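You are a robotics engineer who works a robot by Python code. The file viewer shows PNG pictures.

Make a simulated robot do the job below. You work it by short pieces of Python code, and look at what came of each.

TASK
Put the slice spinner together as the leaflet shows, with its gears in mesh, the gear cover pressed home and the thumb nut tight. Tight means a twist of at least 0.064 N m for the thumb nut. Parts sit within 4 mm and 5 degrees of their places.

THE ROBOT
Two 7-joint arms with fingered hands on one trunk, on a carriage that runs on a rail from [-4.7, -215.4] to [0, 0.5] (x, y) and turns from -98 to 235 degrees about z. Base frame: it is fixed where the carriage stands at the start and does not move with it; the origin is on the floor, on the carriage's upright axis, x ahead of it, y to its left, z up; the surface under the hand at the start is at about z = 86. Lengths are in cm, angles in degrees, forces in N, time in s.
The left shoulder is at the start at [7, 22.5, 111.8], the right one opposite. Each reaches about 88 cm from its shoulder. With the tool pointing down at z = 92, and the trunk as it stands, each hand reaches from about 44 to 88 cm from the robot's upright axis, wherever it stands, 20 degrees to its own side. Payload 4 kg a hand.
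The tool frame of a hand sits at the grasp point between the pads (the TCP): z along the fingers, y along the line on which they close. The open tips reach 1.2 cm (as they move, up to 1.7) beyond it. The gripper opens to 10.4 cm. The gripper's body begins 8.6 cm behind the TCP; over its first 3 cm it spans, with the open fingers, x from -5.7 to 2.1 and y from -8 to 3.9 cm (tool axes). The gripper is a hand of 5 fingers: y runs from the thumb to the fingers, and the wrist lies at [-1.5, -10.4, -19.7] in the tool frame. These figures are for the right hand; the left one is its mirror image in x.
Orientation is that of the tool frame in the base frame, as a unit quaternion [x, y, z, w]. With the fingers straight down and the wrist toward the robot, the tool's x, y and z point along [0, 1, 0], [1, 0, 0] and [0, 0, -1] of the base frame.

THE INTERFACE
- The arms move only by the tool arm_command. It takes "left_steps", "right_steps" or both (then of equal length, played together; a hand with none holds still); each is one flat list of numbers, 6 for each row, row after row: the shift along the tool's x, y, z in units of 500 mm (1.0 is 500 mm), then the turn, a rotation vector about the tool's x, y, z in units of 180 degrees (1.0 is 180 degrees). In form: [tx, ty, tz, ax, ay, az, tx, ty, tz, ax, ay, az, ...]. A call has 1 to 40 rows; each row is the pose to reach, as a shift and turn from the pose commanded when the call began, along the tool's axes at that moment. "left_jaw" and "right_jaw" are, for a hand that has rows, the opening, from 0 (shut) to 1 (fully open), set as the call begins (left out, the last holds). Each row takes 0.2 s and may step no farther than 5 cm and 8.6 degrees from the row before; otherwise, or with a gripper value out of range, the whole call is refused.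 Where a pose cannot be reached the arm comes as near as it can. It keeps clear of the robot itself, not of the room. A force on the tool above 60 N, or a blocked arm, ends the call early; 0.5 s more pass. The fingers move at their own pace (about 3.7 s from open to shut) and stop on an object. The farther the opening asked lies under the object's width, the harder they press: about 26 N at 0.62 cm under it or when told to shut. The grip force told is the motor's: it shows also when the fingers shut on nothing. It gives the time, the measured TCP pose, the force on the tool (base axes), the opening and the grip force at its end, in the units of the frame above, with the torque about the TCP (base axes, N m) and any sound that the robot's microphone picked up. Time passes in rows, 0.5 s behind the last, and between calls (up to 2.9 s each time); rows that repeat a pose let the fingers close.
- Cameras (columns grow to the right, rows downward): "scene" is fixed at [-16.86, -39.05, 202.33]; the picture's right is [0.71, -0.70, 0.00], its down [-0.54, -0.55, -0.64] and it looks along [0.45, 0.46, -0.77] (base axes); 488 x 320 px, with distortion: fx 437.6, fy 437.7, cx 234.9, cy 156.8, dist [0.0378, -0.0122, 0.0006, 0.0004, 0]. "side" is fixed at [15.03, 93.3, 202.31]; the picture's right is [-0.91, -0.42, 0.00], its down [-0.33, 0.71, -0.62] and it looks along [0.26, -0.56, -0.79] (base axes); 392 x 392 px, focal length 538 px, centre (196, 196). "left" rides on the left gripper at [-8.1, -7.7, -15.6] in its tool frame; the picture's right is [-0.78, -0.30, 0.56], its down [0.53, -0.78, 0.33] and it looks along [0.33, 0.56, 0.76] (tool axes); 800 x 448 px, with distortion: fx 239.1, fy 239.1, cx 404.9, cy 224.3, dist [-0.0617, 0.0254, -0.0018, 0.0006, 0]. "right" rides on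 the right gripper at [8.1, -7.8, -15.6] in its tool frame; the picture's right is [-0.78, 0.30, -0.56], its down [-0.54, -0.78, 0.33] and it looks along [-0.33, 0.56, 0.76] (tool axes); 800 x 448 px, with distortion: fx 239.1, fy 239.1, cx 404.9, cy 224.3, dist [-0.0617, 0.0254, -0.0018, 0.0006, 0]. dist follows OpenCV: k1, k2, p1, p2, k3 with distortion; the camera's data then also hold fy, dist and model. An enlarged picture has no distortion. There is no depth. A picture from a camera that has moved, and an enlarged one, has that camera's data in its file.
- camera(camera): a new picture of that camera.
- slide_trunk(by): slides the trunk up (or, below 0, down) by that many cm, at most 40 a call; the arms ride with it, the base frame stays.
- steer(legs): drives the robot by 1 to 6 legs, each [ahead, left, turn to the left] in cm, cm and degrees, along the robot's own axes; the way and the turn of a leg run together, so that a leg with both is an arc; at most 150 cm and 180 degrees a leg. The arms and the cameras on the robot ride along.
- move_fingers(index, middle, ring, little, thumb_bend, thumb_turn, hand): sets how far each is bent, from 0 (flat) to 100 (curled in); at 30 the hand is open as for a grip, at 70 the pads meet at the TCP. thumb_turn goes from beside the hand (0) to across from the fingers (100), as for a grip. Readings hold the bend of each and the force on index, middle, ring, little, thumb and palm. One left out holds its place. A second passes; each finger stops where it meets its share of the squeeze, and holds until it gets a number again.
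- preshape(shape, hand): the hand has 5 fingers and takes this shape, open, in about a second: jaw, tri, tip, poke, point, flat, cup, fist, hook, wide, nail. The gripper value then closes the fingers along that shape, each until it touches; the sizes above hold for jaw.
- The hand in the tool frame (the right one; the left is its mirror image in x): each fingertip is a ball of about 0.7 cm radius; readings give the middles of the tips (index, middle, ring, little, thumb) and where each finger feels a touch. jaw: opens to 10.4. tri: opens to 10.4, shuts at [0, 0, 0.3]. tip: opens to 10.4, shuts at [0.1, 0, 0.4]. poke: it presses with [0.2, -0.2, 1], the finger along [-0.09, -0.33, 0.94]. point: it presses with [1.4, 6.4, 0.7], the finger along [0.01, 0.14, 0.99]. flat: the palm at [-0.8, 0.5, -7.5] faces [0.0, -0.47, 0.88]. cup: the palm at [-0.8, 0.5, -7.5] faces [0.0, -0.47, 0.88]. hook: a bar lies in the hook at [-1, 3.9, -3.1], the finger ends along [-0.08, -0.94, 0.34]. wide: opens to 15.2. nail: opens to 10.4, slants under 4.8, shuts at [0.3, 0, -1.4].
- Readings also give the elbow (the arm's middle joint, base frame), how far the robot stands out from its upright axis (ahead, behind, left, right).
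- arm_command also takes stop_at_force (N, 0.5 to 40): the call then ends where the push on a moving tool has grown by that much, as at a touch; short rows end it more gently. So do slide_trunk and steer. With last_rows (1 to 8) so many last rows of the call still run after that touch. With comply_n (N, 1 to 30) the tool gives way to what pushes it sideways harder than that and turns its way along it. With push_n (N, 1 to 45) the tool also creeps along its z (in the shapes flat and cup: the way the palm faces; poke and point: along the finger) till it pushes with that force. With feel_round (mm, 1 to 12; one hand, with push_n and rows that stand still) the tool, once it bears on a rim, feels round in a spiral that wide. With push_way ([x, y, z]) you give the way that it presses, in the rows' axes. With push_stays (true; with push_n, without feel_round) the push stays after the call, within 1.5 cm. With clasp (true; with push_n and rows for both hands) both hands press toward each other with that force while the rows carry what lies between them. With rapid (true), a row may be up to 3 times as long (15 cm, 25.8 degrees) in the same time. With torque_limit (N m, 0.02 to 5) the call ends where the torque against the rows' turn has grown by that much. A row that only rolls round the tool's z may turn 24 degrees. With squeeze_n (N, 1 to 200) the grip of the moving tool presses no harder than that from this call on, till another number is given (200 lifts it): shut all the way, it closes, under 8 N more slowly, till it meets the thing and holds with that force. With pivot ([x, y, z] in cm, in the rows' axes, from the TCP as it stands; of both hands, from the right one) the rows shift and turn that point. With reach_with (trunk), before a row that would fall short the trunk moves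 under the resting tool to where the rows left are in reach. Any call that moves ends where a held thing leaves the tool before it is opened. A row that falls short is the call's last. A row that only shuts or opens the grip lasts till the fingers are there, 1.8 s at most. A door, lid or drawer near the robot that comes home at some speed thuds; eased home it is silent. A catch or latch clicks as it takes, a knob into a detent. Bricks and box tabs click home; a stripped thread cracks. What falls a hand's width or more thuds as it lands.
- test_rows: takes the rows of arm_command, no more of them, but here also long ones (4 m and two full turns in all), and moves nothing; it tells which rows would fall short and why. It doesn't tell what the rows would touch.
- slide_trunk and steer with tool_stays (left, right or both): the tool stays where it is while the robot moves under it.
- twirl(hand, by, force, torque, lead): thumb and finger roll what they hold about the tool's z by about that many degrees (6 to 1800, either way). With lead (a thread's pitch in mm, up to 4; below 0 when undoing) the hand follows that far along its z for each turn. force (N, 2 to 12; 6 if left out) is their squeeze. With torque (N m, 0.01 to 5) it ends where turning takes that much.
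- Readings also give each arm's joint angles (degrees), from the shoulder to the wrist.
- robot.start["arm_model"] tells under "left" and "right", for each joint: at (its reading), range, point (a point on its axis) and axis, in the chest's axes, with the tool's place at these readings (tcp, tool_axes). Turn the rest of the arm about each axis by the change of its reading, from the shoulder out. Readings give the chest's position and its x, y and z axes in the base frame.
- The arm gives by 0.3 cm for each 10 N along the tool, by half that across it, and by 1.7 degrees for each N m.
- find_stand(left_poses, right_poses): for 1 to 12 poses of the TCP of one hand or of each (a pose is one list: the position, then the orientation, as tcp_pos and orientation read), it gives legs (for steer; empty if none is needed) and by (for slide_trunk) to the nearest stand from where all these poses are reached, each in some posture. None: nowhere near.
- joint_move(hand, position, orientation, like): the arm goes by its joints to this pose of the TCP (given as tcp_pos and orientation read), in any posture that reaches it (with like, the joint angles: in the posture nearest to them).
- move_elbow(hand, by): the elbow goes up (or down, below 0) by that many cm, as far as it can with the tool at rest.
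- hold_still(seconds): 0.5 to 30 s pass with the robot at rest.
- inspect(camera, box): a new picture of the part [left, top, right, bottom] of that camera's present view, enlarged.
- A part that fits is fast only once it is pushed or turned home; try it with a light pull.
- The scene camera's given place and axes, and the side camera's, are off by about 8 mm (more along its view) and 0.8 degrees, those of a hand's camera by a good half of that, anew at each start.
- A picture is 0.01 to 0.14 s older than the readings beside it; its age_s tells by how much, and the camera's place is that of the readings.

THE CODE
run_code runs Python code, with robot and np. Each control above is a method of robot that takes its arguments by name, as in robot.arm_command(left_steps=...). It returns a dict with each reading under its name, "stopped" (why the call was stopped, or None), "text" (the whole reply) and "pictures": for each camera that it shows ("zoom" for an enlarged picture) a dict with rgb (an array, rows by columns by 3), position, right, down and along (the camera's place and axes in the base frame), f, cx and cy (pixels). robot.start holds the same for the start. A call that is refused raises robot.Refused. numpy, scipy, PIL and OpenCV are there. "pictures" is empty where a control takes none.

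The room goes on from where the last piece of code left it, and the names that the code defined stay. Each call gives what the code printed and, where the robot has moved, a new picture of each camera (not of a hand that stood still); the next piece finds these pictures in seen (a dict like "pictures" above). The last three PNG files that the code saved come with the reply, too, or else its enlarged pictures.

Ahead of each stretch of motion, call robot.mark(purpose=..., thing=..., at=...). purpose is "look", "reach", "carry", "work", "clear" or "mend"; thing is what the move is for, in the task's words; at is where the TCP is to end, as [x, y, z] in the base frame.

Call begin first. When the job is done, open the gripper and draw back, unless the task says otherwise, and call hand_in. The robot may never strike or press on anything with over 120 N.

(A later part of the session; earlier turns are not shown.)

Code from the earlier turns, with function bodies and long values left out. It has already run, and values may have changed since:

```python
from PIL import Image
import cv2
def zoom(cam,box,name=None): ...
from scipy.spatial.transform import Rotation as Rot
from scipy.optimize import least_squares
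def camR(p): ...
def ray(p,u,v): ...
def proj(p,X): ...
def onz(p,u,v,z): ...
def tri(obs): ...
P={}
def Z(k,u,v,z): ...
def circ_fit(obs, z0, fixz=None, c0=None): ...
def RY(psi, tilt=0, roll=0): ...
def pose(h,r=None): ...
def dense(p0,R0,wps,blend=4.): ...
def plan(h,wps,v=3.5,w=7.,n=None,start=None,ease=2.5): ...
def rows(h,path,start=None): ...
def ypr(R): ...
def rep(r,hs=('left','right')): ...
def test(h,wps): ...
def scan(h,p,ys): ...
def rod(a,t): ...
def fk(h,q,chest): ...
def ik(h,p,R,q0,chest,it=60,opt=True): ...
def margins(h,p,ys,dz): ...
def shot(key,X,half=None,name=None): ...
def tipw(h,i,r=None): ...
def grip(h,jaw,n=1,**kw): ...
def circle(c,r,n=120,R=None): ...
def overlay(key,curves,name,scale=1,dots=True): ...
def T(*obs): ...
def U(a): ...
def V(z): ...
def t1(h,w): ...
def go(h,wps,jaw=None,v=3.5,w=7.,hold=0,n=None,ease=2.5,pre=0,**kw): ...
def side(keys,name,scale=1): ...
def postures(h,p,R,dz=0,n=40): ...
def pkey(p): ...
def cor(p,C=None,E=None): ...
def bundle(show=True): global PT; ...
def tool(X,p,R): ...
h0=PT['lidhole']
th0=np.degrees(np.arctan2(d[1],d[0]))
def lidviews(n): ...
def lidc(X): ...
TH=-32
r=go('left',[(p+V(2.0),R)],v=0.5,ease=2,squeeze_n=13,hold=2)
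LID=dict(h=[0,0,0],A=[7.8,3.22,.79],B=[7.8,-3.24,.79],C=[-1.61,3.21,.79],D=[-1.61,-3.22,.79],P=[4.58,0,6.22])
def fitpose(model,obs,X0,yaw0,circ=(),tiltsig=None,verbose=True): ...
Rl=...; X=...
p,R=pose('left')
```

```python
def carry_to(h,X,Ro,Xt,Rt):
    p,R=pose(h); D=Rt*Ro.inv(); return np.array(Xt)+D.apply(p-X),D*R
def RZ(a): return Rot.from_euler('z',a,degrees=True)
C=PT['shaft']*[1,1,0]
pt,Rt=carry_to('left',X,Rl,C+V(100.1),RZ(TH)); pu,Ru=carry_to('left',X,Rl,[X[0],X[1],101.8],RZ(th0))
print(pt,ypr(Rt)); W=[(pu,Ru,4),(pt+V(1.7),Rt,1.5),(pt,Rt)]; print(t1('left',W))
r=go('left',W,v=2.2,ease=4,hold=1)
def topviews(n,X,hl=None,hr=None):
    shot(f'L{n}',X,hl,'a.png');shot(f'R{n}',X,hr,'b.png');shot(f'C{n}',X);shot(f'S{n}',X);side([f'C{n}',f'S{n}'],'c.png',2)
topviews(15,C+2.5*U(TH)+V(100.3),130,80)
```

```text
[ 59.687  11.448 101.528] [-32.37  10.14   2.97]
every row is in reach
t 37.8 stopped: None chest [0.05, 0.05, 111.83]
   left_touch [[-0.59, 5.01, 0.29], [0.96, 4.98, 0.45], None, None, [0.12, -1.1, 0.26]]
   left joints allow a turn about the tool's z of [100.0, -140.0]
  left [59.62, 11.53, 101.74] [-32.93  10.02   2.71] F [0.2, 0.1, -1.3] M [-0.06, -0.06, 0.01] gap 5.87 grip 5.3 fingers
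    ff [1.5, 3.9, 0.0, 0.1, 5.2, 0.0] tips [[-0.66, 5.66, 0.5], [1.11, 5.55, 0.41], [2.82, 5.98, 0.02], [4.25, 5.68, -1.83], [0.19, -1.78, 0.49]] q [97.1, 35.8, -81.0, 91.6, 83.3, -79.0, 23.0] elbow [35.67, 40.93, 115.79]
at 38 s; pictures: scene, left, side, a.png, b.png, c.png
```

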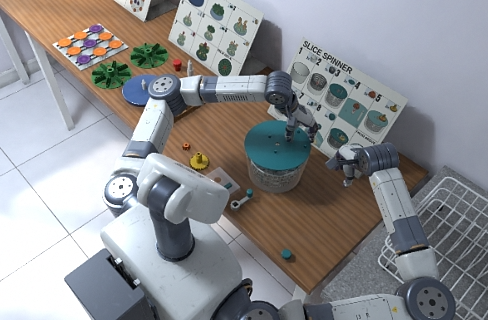

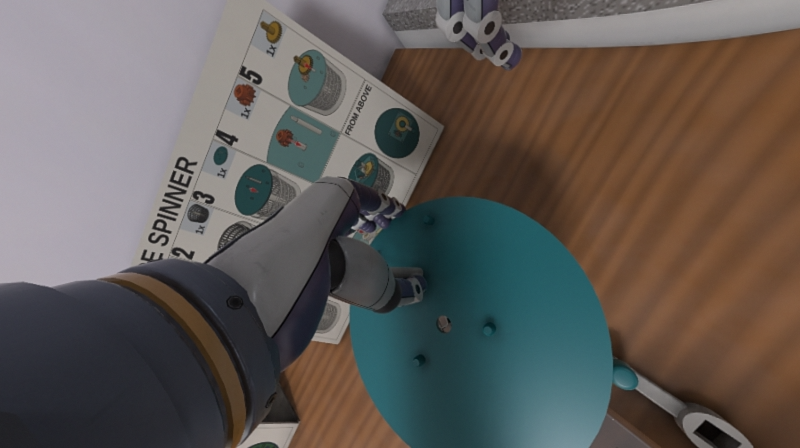

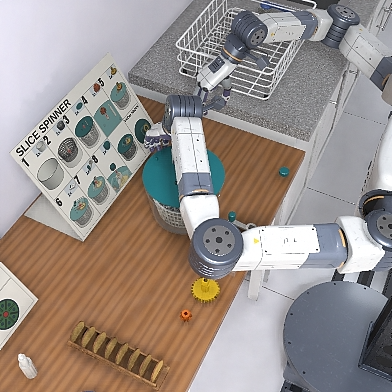

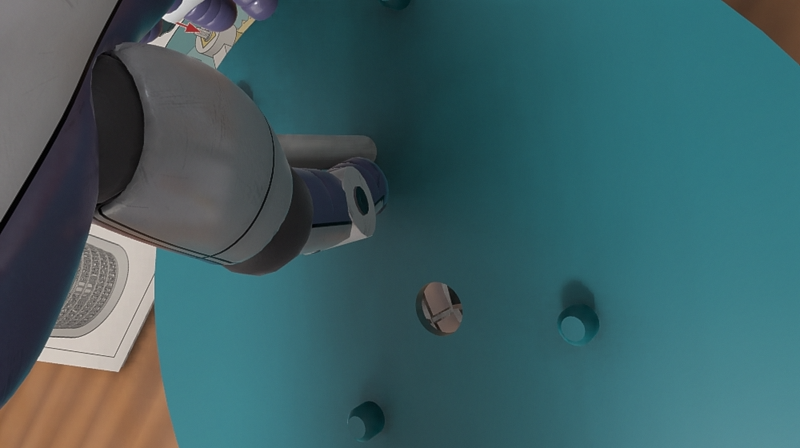

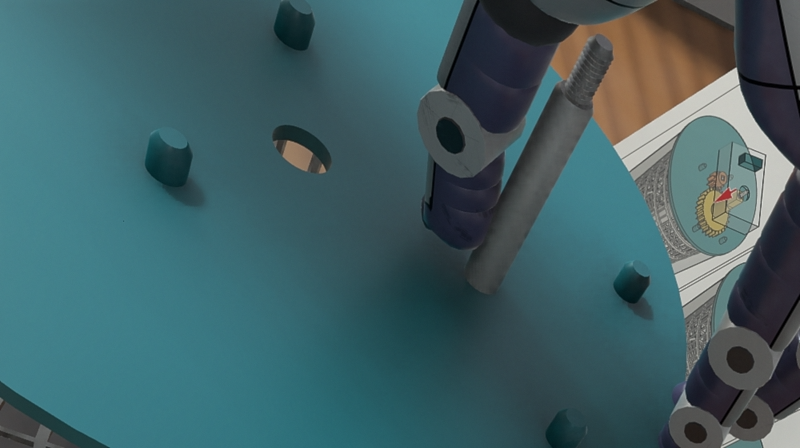

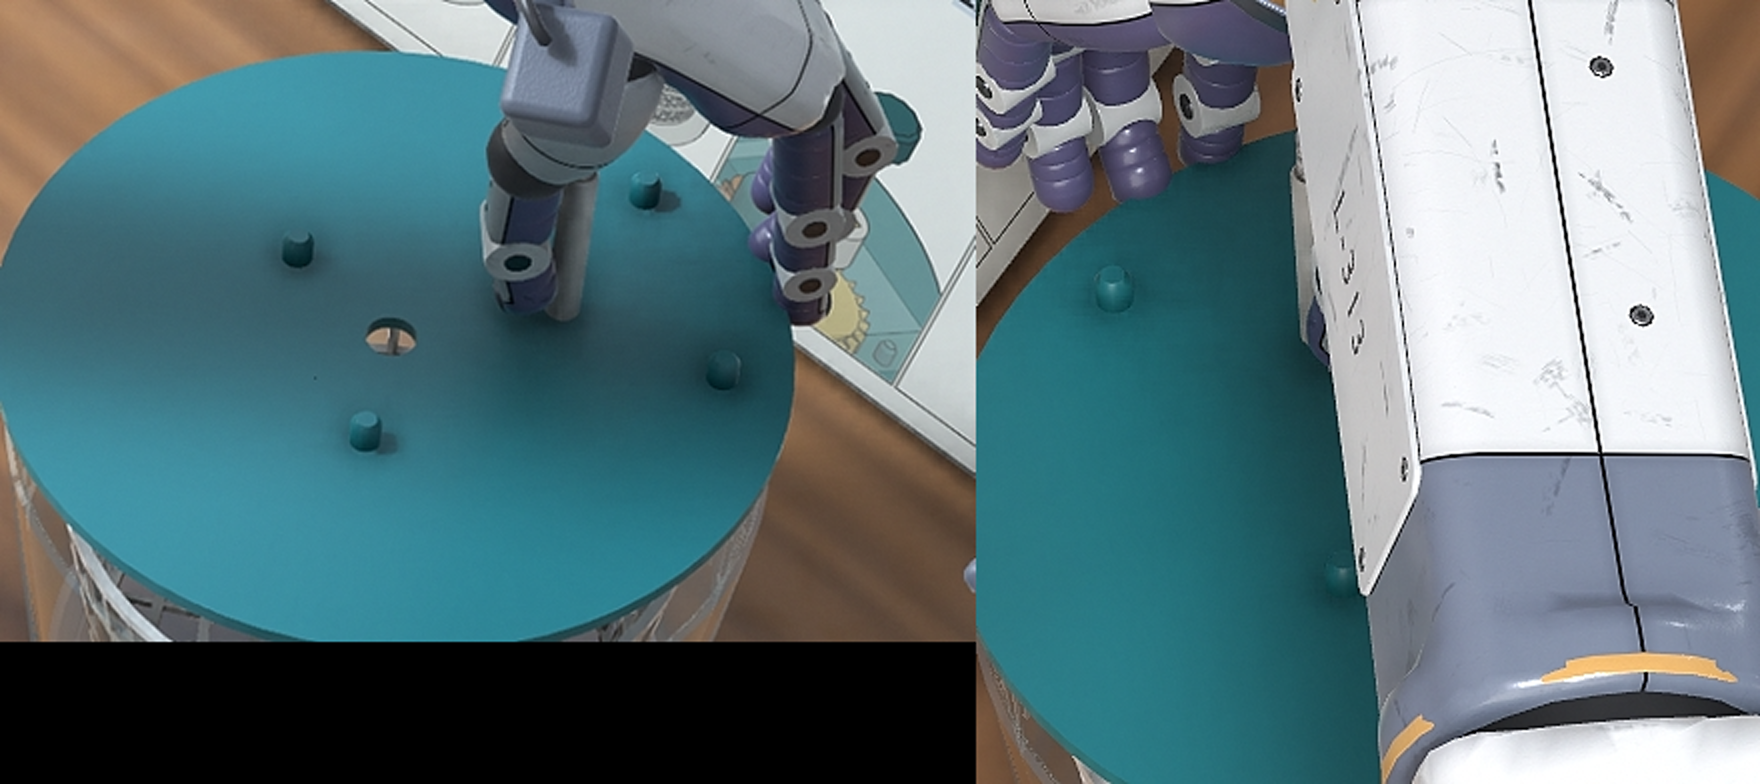

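```python
FIX={'right':P['R7_s']}
def fixpose(p):
    f=FIX.get(p['cam'])
    if f is not None:
        for a in('position','right','down','along'): p[a]=f[a]
        p.pop('_R',None)
    return p
_shot=shot
def shot(key,X,half=None,name=None): return fixpose(_shot(key,X,half,name))
print(P['R15']['position'],P['R7_s']['position']); fixpose(P['R15'])
def drift(ref,new,roi):
    # pixel shift of a static patch (roi in ref) between two pictures of one camera pose
    a,b=P[ref],P[new]; s=a['f']/b['f']; M=np.array([[s,0,a['cx']-s*b['cx']],[0,s,a['cy']-s*b['cy']]])
    w=cv2.warpAffine(b['rgb'],M,a['rgb'].shape[1::-1]); x0,y0,x1,y1=roi
    g=lambda i:np.float32(cv2.cvtColor(np.ascontiguousarray(i[y0:y1,x0:x1]),cv2.COLOR_RGB2GRAY))
    return cv2.phaseCorrelate(g(a['rgb']),g(w),cv2.createHanningWindow((x1-x0,y1-y0),cv2.CV_32F))
shot('Rchk',[39,13.4,88],75);print(drift('R7_crank','Rchk',(40,120,680,380)))
X,Rl=fitpose(LID,[('h','R15',302,149),('D','R15',172,138),('A','R15',637,267),('B','R15',572,417),('P','R15',601,44),
 ('h','C15',391/2,337/2),('C','C15',298/2,237/2),('D','C15',366/2,420/2),('A','C15',646/2,179/2),('B','C15',725/2,359/2),('A','S15',1112/2-488,275/2)],C+V(100),TH,
 circ=[([0,0,0],10.25,'S15',1100/2-488,215/2),([0,0,0],10.25,'S15',1290/2-488,130/2),([0,0,0],10.25,'S15',1735/2-488,185/2),([0,0,0],10.25,'C15',390/2,52/2),([0,0,0],10.25,'C15',796/2,365/2),([0,0,0],10.25,'R15',686,340)])
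print(PT['shaft'])
fitpose(LID,[('h','L15',439,309),('D','L15',572,329),('C','L15',357,428),('h','R15',302,149)],C+V(100),TH)
overlay('S15',[X+Rl.apply(circle([0,0,0],10.25)),circle(C+V(96.7),9.9)],'a.png',2)
shot('R15b',C+V(93),130);overlay('R15b',[X+Rl.apply(circle([0,0,0],10.25)),circle(C+V(96.7),9.9),circle(C+V(95),8.46)],'b.png',1.5)
```

```text
[ 46.01  -9.13 119.47] [ 45.82  -9.14 119.42]
((-8.367884722242707, 0.8923747881882207), 0.7951037366301925)
pos [ 55.09  14.32 100.36] tilt about x,y [-0.9  -0.35] yaw -32.32 res [ 0.3 -0.2  0.2  0.4  5.5  0.5  3.4  1.4  2.7 -1.7 -2.   1.4 -1.5  0.9 -2.   1.8 -1.1  0.5 -2.   1.5  3.7 -0.2  3.6  1.9  0.8  0.8  3.2 -1.5 -0. ]
[55.327 14.296 98.944]
pos [ 55.19  14.33 100.38] tilt about x,y [1.34 4.49] yaw -32.01 res [ 2.6  2.2  0.  -0.   0.  -0.   4.7  0.2 -0. ]
at 38 s; pictures: a.png, b.png
```

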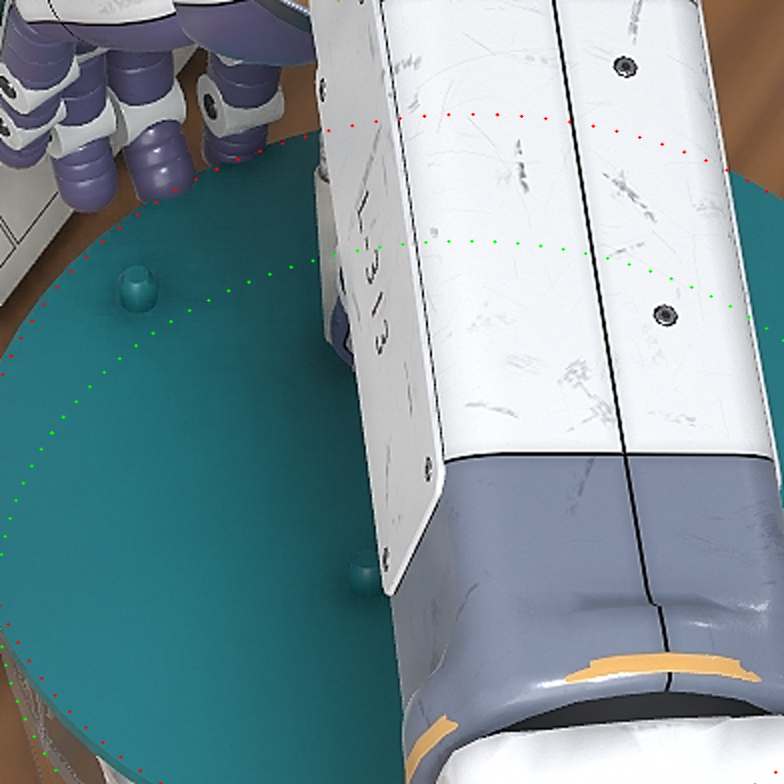

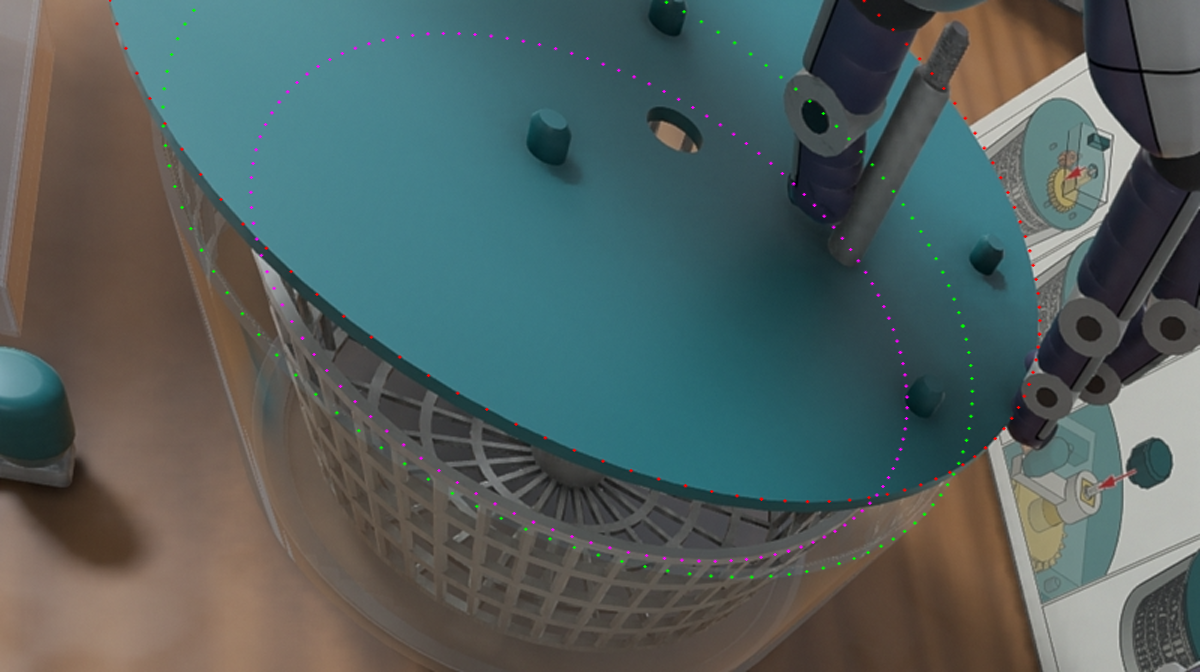

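```python
FIX.clear()
q=robot.camera(camera='right')['pictures']['right']
for k in('R15','R15b','Rchk'):
    for a in('position','right','down','along'): P[k][a]=q[a]
    P[k].pop('_R',None)
shot('Rchk',[39,13.4,88],75,'c.png');print(proj(cor(P['Rchk']),PT['crankhub']))
X,Rl=fitpose(LID,[('h','R15',302,149),('D','R15',172,138),('A','R15',637,267),('B','R15',572,417),('P','R15',601,44),('h','L15',439,309),('D','L15',572,329),('C','L15',357,428),
 ('h','C15',391/2,337/2),('C','C15',298/2,237/2),('D','C15',366/2,420/2),('A','C15',646/2,179/2),('B','C15',725/2,359/2),('A','S15',1112/2-488,275/2)],C+V(100),TH,
 circ=[([0,0,0],10.25,'S15',1100/2-488,215/2),([0,0,0],10.25,'S15',1290/2-488,130/2),([0,0,0],10.25,'S15',1735/2-488,185/2),([0,0,0],10.25,'C15',390/2,52/2),([0,0,0],10.25,'C15',796/2,365/2),([0,0,0],10.25,'R15',686,340)])
print(T(('R15',302,149),('L15',439,309),('C15',391/2,337/2)))
```

```text
[[184.405 202.481]]
pos [ 55.26  14.35 100.36] tilt about x,y [-1.11 -0.1 ] yaw -32.23 res [-1.   0.5 -0.7  0.5  3.7  1.5  2.6  1.5  1.8 -1.1  0.3  1.1  1.   1.1  1.3 -0.6 -0.3 -0.6  0.1 -0.9 -0.1 -0.6  0.3 -1.3 -0.3 -0.8 -0.3 -0.1  1.3  0.4  1.5
 -0.3  1.5  0.4 -0. ]
(array([ 55.26 ,  14.319, 100.38 ]), array([0.021, 0.012, 0.03 ]))
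at 38 s; pictures: c.png
```

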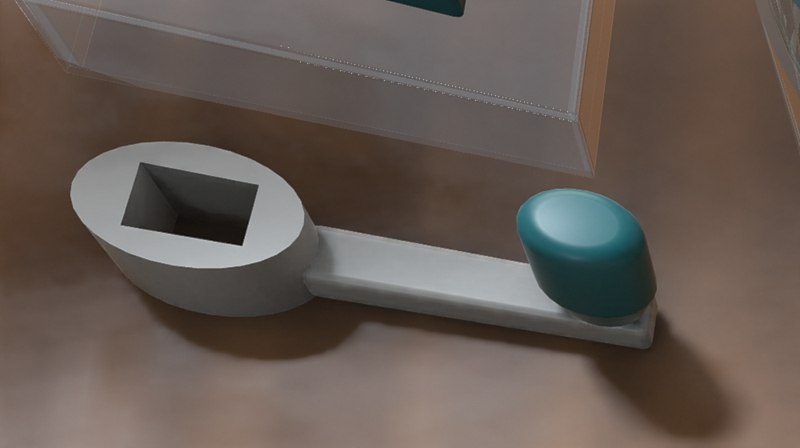

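```python
p1,R1=carry_to('left',X,Rl,C+V(99.7),RZ(-32.2))
r=go('left',[(p1,R1,.2),(p1-V(1.5),R1)],v=0.4,ease=1,stop_at_force=2.5)
topviews(16,C+2.5*U(TH)+V(98.5),130,80)
```

```text
t 39.7 stopped: None chest [0.06, 0.05, 111.83]
   left_touch [[-0.59, 5.02, 0.28], [0.93, 5.0, 0.5], None, None, [0.08, -1.1, 0.17]]
   left joints allow a turn about the tool's z of [100.0, -140.0]
  left [59.73, 11.36, 99.3] [-32.77  10.71   3.63] F [0.9, -0.3, -1.4] M [-0.05, -0.09, 0.01] gap 5.87 grip 5.3 fingers
    ff [1.4, 3.9, 0.1, 0.0, 5.2, 0.1] tips [[-0.66, 5.66, 0.5], [1.11, 5.55, 0.41], [2.82, 5.98, 0.02], [4.25, 5.68, -1.83], [0.19, -1.78, 0.49]] q [95.2, 35.3, -82.3, 92.1, 81.0, -78.0, 23.6] elbow [35.61, 40.75, 114.81]
at 40 s; pictures: scene, left, side, a.png, b.png, c.png
```

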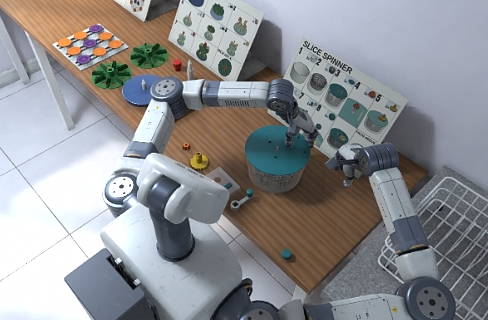

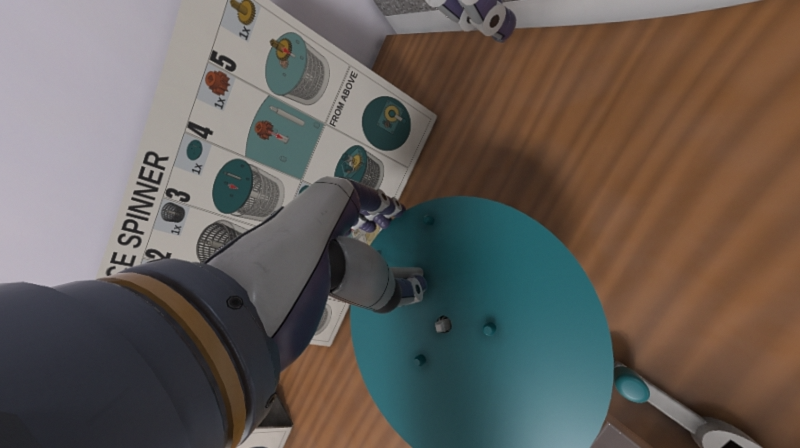

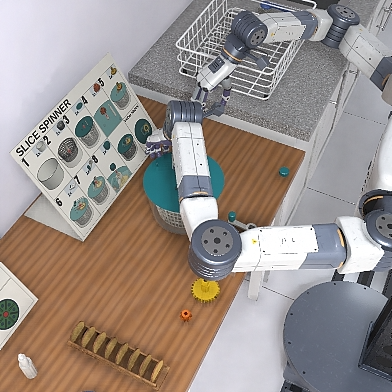

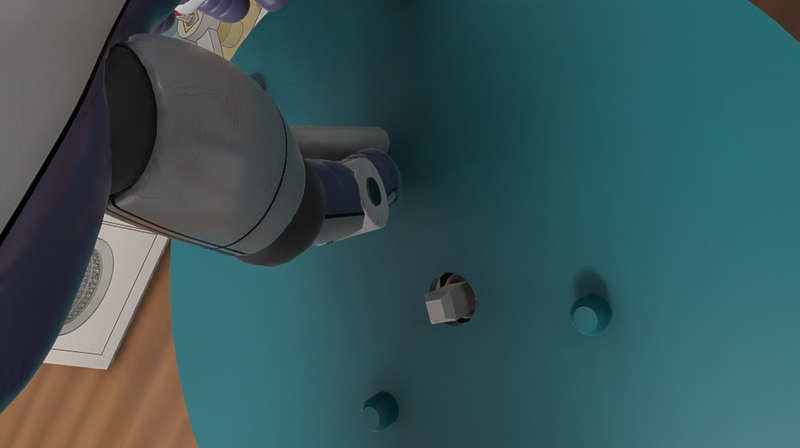

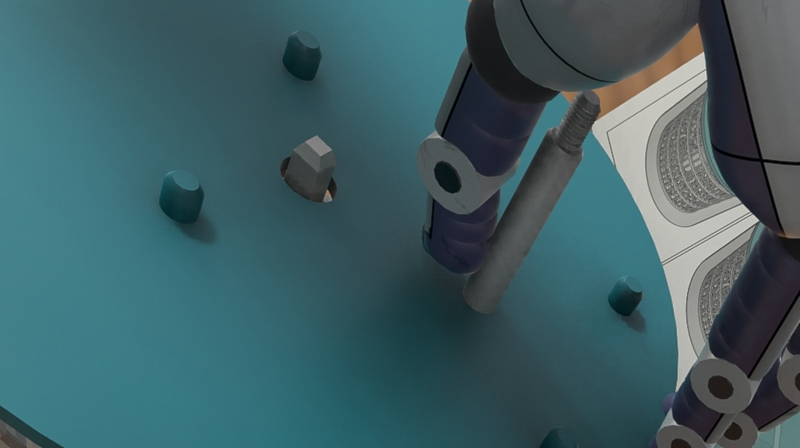

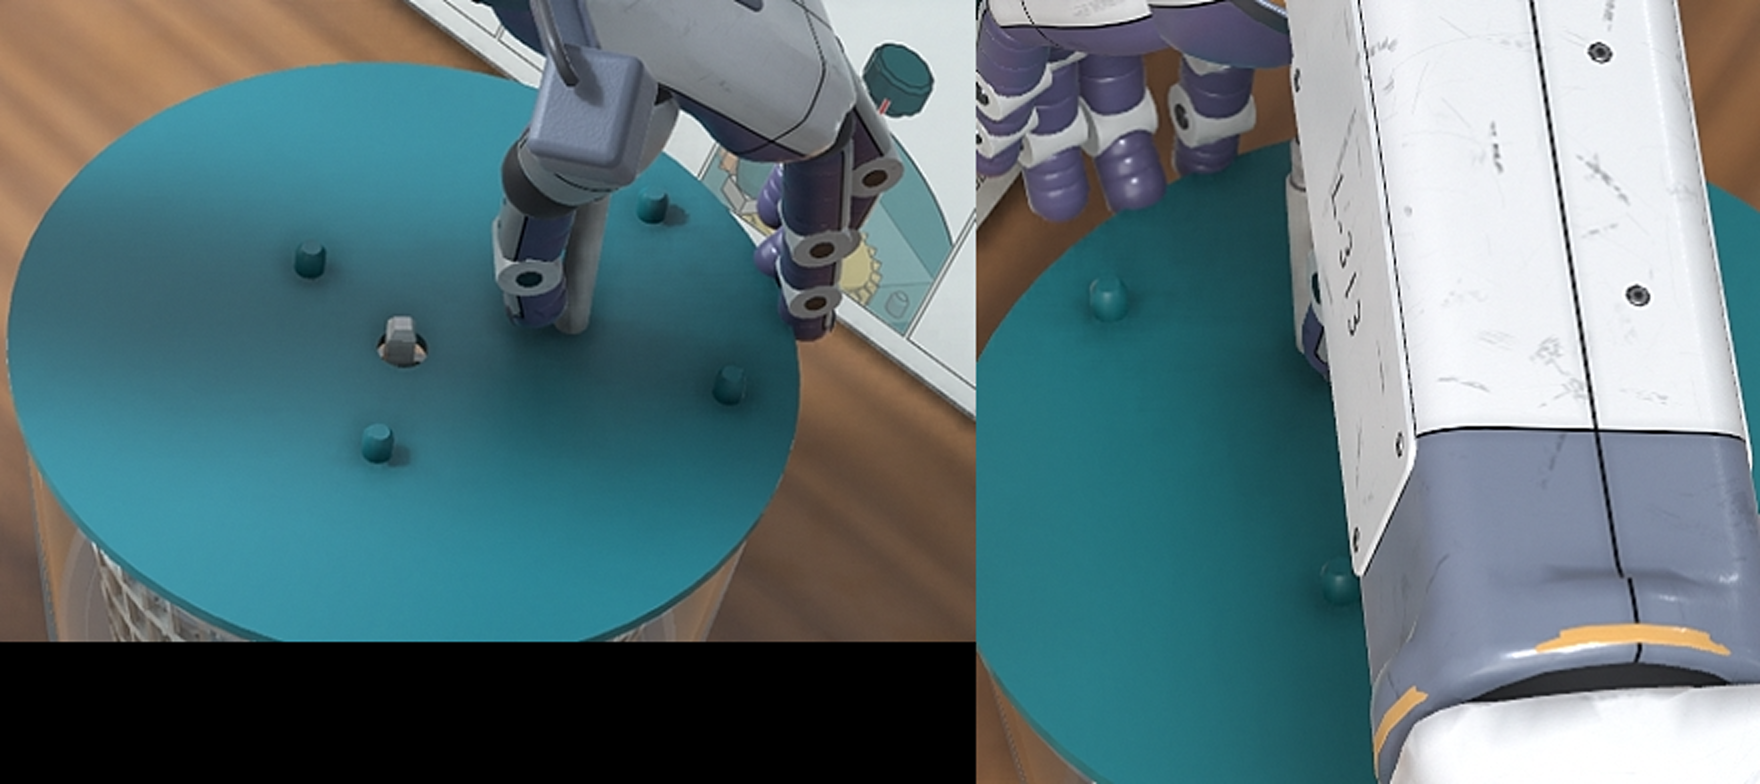

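```python
Xh,e=T(('R16',308,179),('L16',452,299),('C16',402/2,348/2));Xs,e2=T(('R16',318,146),('L16',435,312),('C16',400/2,324/2));print(Xh,e,Xs,e2)
d=((Xs+PT['colseat'])/2-Xh)*[1,1,0];print(d)
p,R=pose('left')
r=go('left',[(p+d-V(.15),R,.05),(p+d-V(Xh[2]-96.85),R)],v=0.25,ease=1,stop_at_force=3,hold=3)
topviews(17,C+2.5*U(TH)+V(97.5),130,80)
```

```text
[55.316 14.122 98.085] [0.028 0.03  0.029] [55.349 14.313 98.888] [0.051 0.027 0.03 ]
[ 0.01   0.178 -0.   ]
t 41.5 stopped: stopped in row 7 (left hand): the force on the tool changed by as much as was asked; the commanded pose now lies on the row's line, as far along as the tool got chest [0.04, 0.05, 111.83]
   left_touch [[-0.55, 5.01, 0.26], [0.99, 4.98, 0.43], None, None, [0.1, -1.03, 0.16]]
   left joints allow a turn about the tool's z of [100.0, -140.0]
   stopped in row 7 (left hand) the force on the tool changed by as much as was asked; the commanded pose now lies on the row's line, as far along as the tool got
  left [59.75, 11.7, 98.54] [-32.51  10.86   3.61] F [0.6, -0.2, -0.5] M [-0.04, -0.11, -0.02] gap 5.87 grip 5.2 fingers
    ff [1.6, 4.2, 0.0, 0.0, 5.2, 0.0] tips [[-0.66, 5.66, 0.5], [1.11, 5.55, 0.41], [2.82, 5.98, 0.02], [4.25, 5.68, -1.83], [0.19, -1.78, 0.49]] q [94.4, 35.8, -82.4, 92.6, 80.3, -77.4, 23.6] elbow [35.57, 40.91, 114.25]
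at 42 s; pictures: scene, left, side, a.png, b.png, c.png
```

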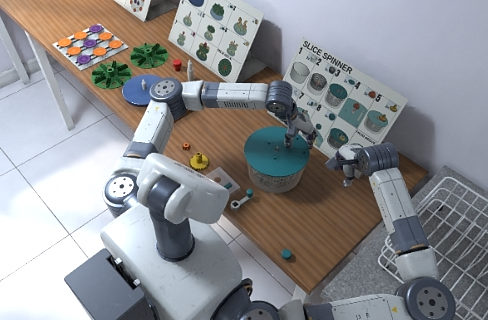

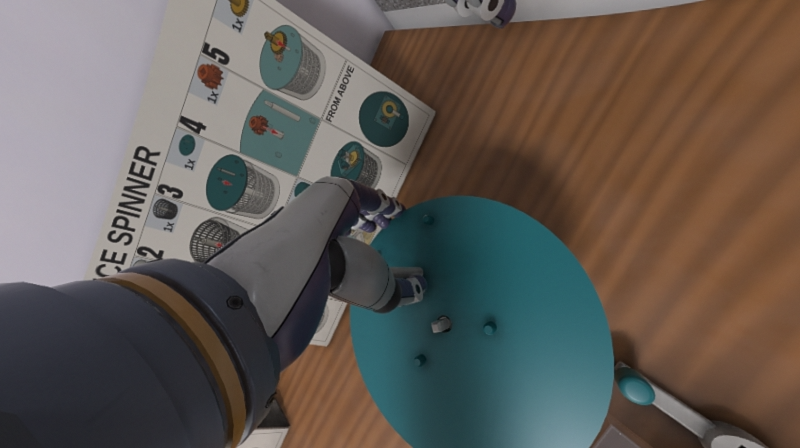

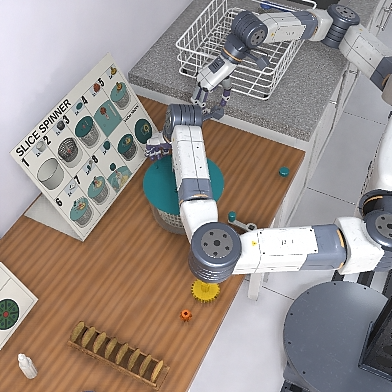

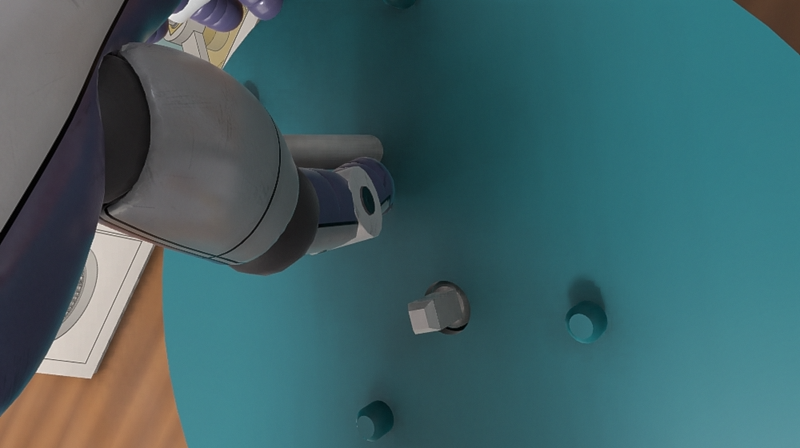

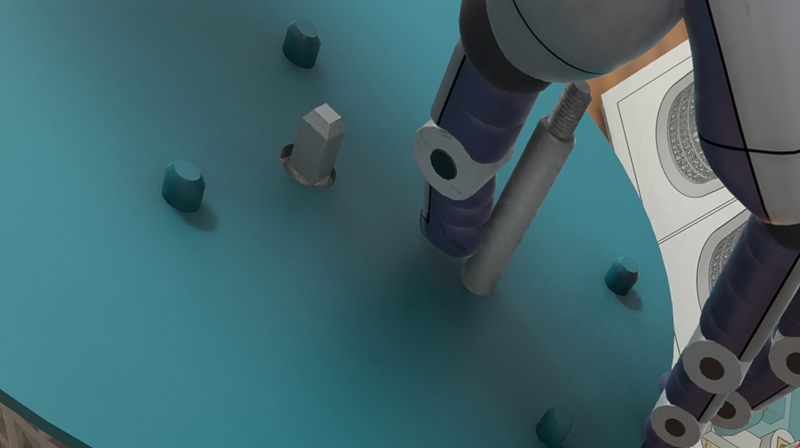

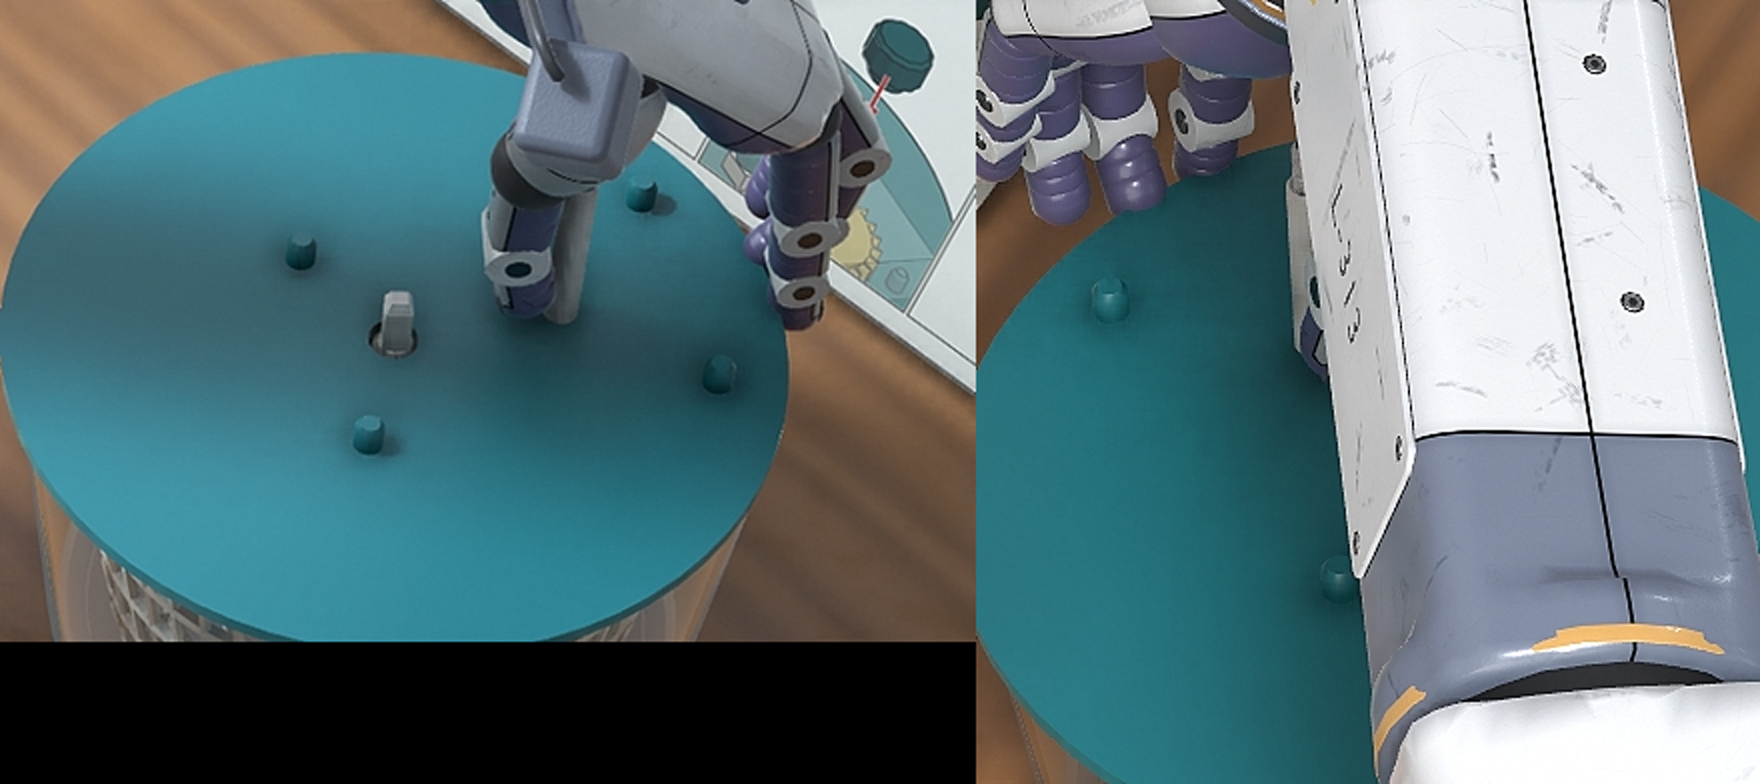

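```python
X,Rl=fitpose(LID,[('h','R17',307.5,166),('D','R17',187,170),('C','R17',306,29),('A','R17',627,263),('B','R17',561,414),('h','L17',448,308),('D','L17',580,327),('C','L17',365,427),
 ('h','C17',392.5/2,339/2),('C','C17',302/2,239/2),('D','C17',370/2,422/2),('A','C17',643/2,183/2),('B','C17',721/2,362/2),('A','S17',1109/2-488,286/2)],C+V(97),TH,
 circ=[([0,0,0],10.25,'S17',1290/2-488,142/2),([0,0,0],10.25,'S17',1730/2-488,200/2),([0,0,0],10.25,'C17',380/2,53/2),([0,0,0],10.25,'C17',790/2,370/2),([0,0,0],10.25,'R17',674,340)])
rim=circ_fit([('L_bowl',177,255),('L_bowl',450,72),('L_bowl',594,160),('L_bowl',320,350),('R_bowl',370,29),('R_bowl',180,67),('R_bowl',616,200),('R_bowl',582,310),('C_leaf',47,275),('C_leaf',187,275),('C_leaf',115,218)],96)[0];print(rim)
print(T(('R17',328,114),('L17',418,322),('C17',399/2,298/2)))
shot('R17b',C+V(93),130,'a.png');shot('C17b',C+V(93),45,'b.png')
```

```text
pos [55.31 14.36 97.32] tilt about x,y [-0.41  0.35] yaw -31.5 res [-0.3  0.6 -0.9  0.7 -1.1  0.3  2.   1.7  2.3  2.5 -2.6  1.8  0.2  1.8 -0.1  2.3  0.6 -0.3  0.3 -0.   0.8  0.   0.1 -1.3  0.5 -0.7 -0.2 -0.3 -1.   0.1  0.7
  0.7  1.   0. ]
[55.359 14.181  9.922 96.687]
(array([55.345, 14.35 , 98.934]), array([0.039, 0.023, 0.028]))
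at 42 s; pictures: a.png, b.png
```

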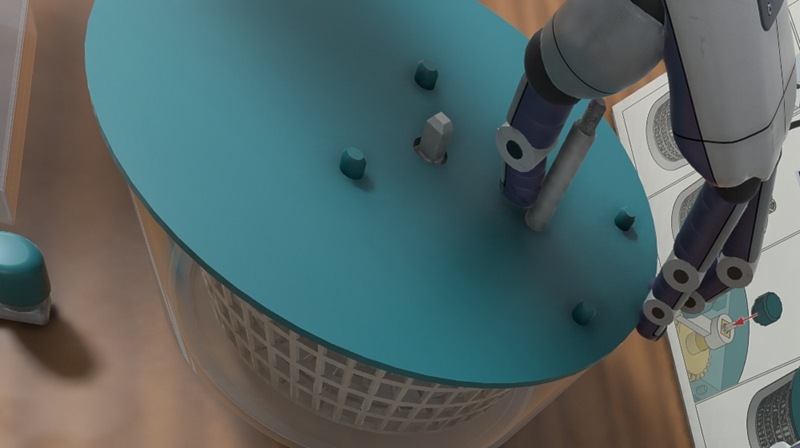

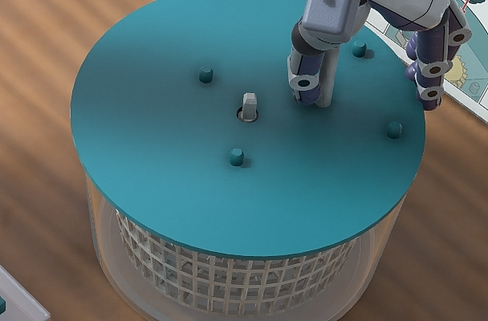

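```python
p,R=pose('left')
robot.mark(purpose='clear',thing='lid',at=(p+V(9)).tolist())
r=rep(robot.move_fingers(index=25,middle=25,thumb_bend=51,hand='left'),('left',))
topviews(18,C+V(98))
```

```text
t 42.7 stopped: None chest [0.04, 0.05, 111.83]
   left_mean force [0.03, -0.32, -0.02]
   right_mean force [0.13, 0.04, 0.0]
  left [59.69, 11.62, 98.39] [-32.6   10.81   3.7 ] F [-0.1, 0.0, -0.7] M [0.0, -0.02, 0.0] gap 8.17 grip 0.0 fingers
    ff [0.0, 0.0, 0.1, 0.0, 0.0, 0.0] tips [[-0.72, 6.29, 0.05], [1.08, 6.73, 0.21], [2.82, 5.98, 0.02], [4.25, 5.68, -1.83], [0.02, -3.26, 0.25]] q [94.3, 35.7, -82.4, 92.5, 80.3, -77.5, 23.6] elbow [35.65, 40.68, 114.22]
at 43 s; pictures: scene, left, side, a.png, b.png, c.png
```

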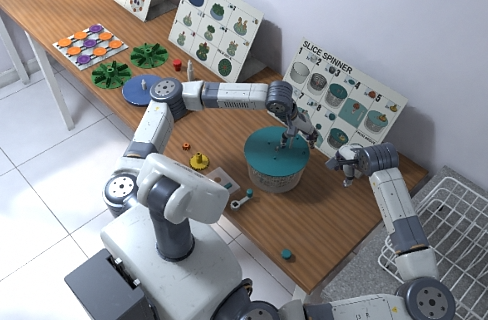

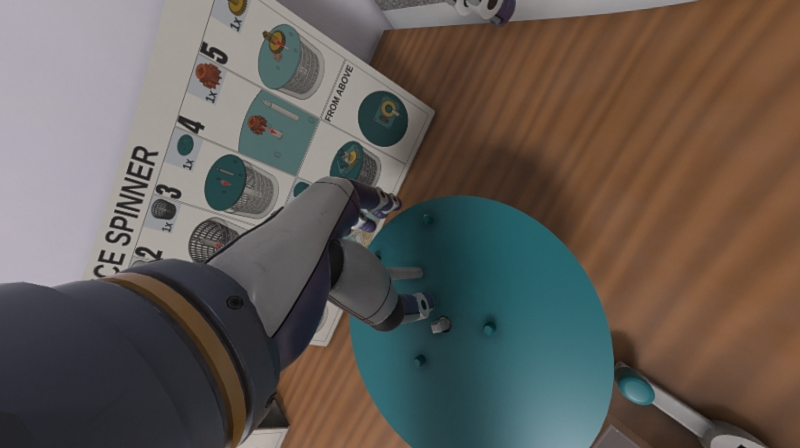

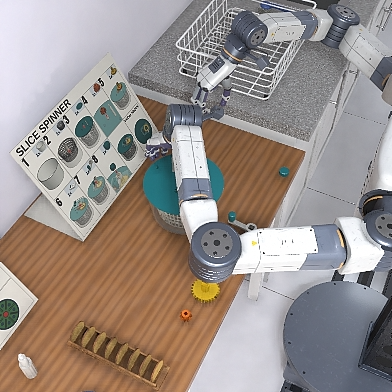

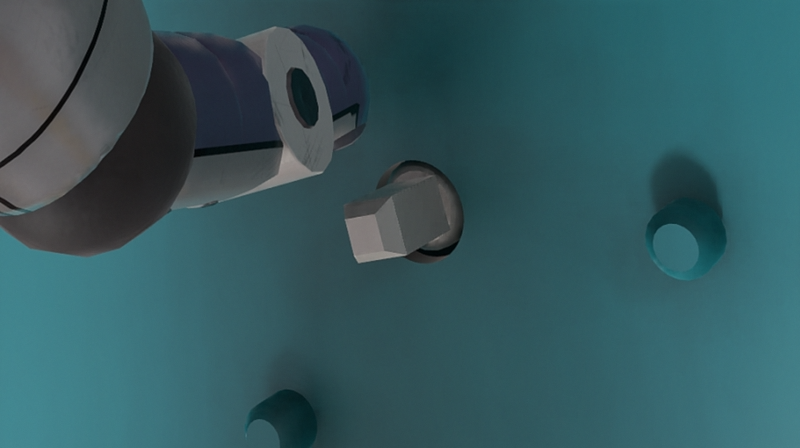

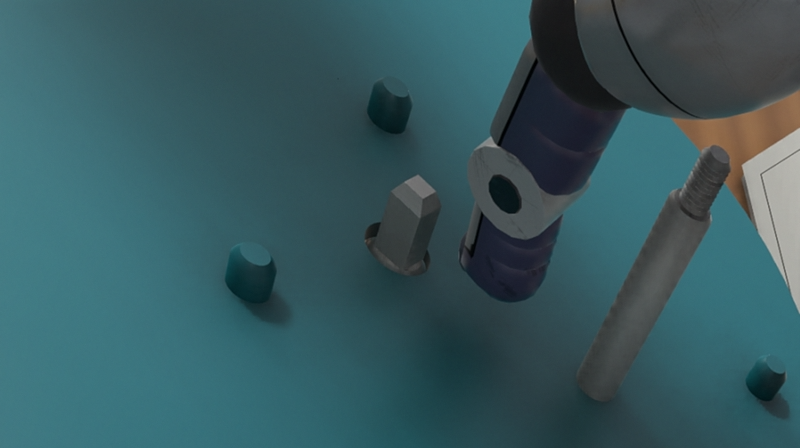

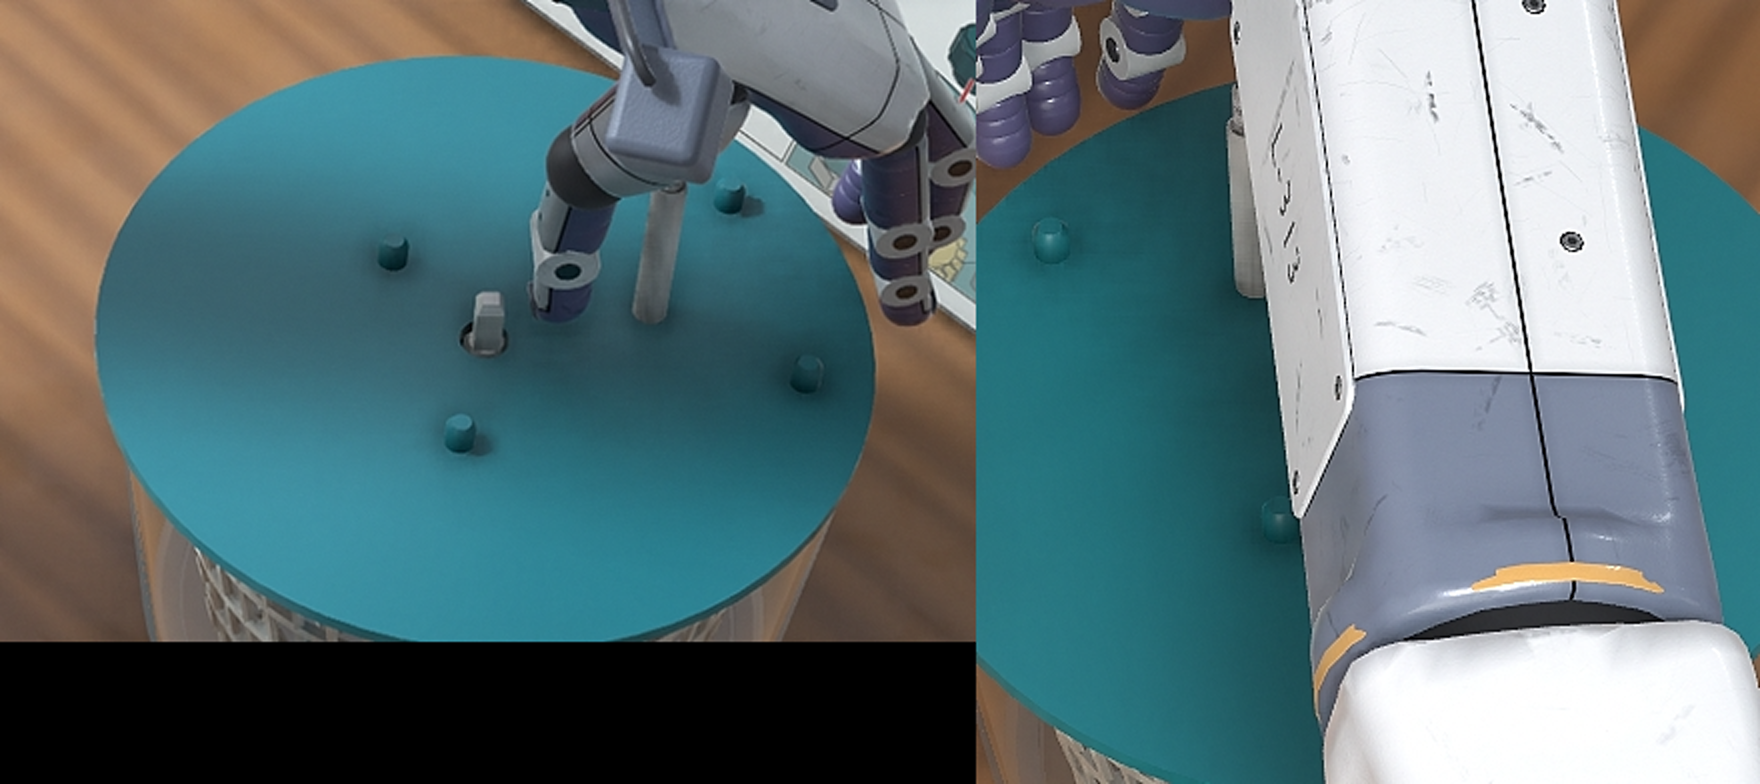

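```python
shot('C18g',[40.6,38,87]);shot('S18g',[40.6,38,87]);side(['C18g','S18g'],'a.png',2)
for k in('C18g','S18g'): print(proj(cor(P[k]),[PT['smallgear'],PT['biggear']])*2+[976*(k[0]=='S'),0])
Image.fromarray(cv2.resize(P['L_gear']['rgb'][230:380,90:240],None,fx=6,fy=6,interpolation=cv2.INTER_CUBIC)).save('b.png')
shot('R18g',[40.6,36,87],None,'c.png')
```

```text
[[394.229 207.582]
 [542.911 313.127]]
[[1234.708  570.105]
 [1469.013  172.056]]
at 43 s; pictures: a.png, b.png, c.png
```

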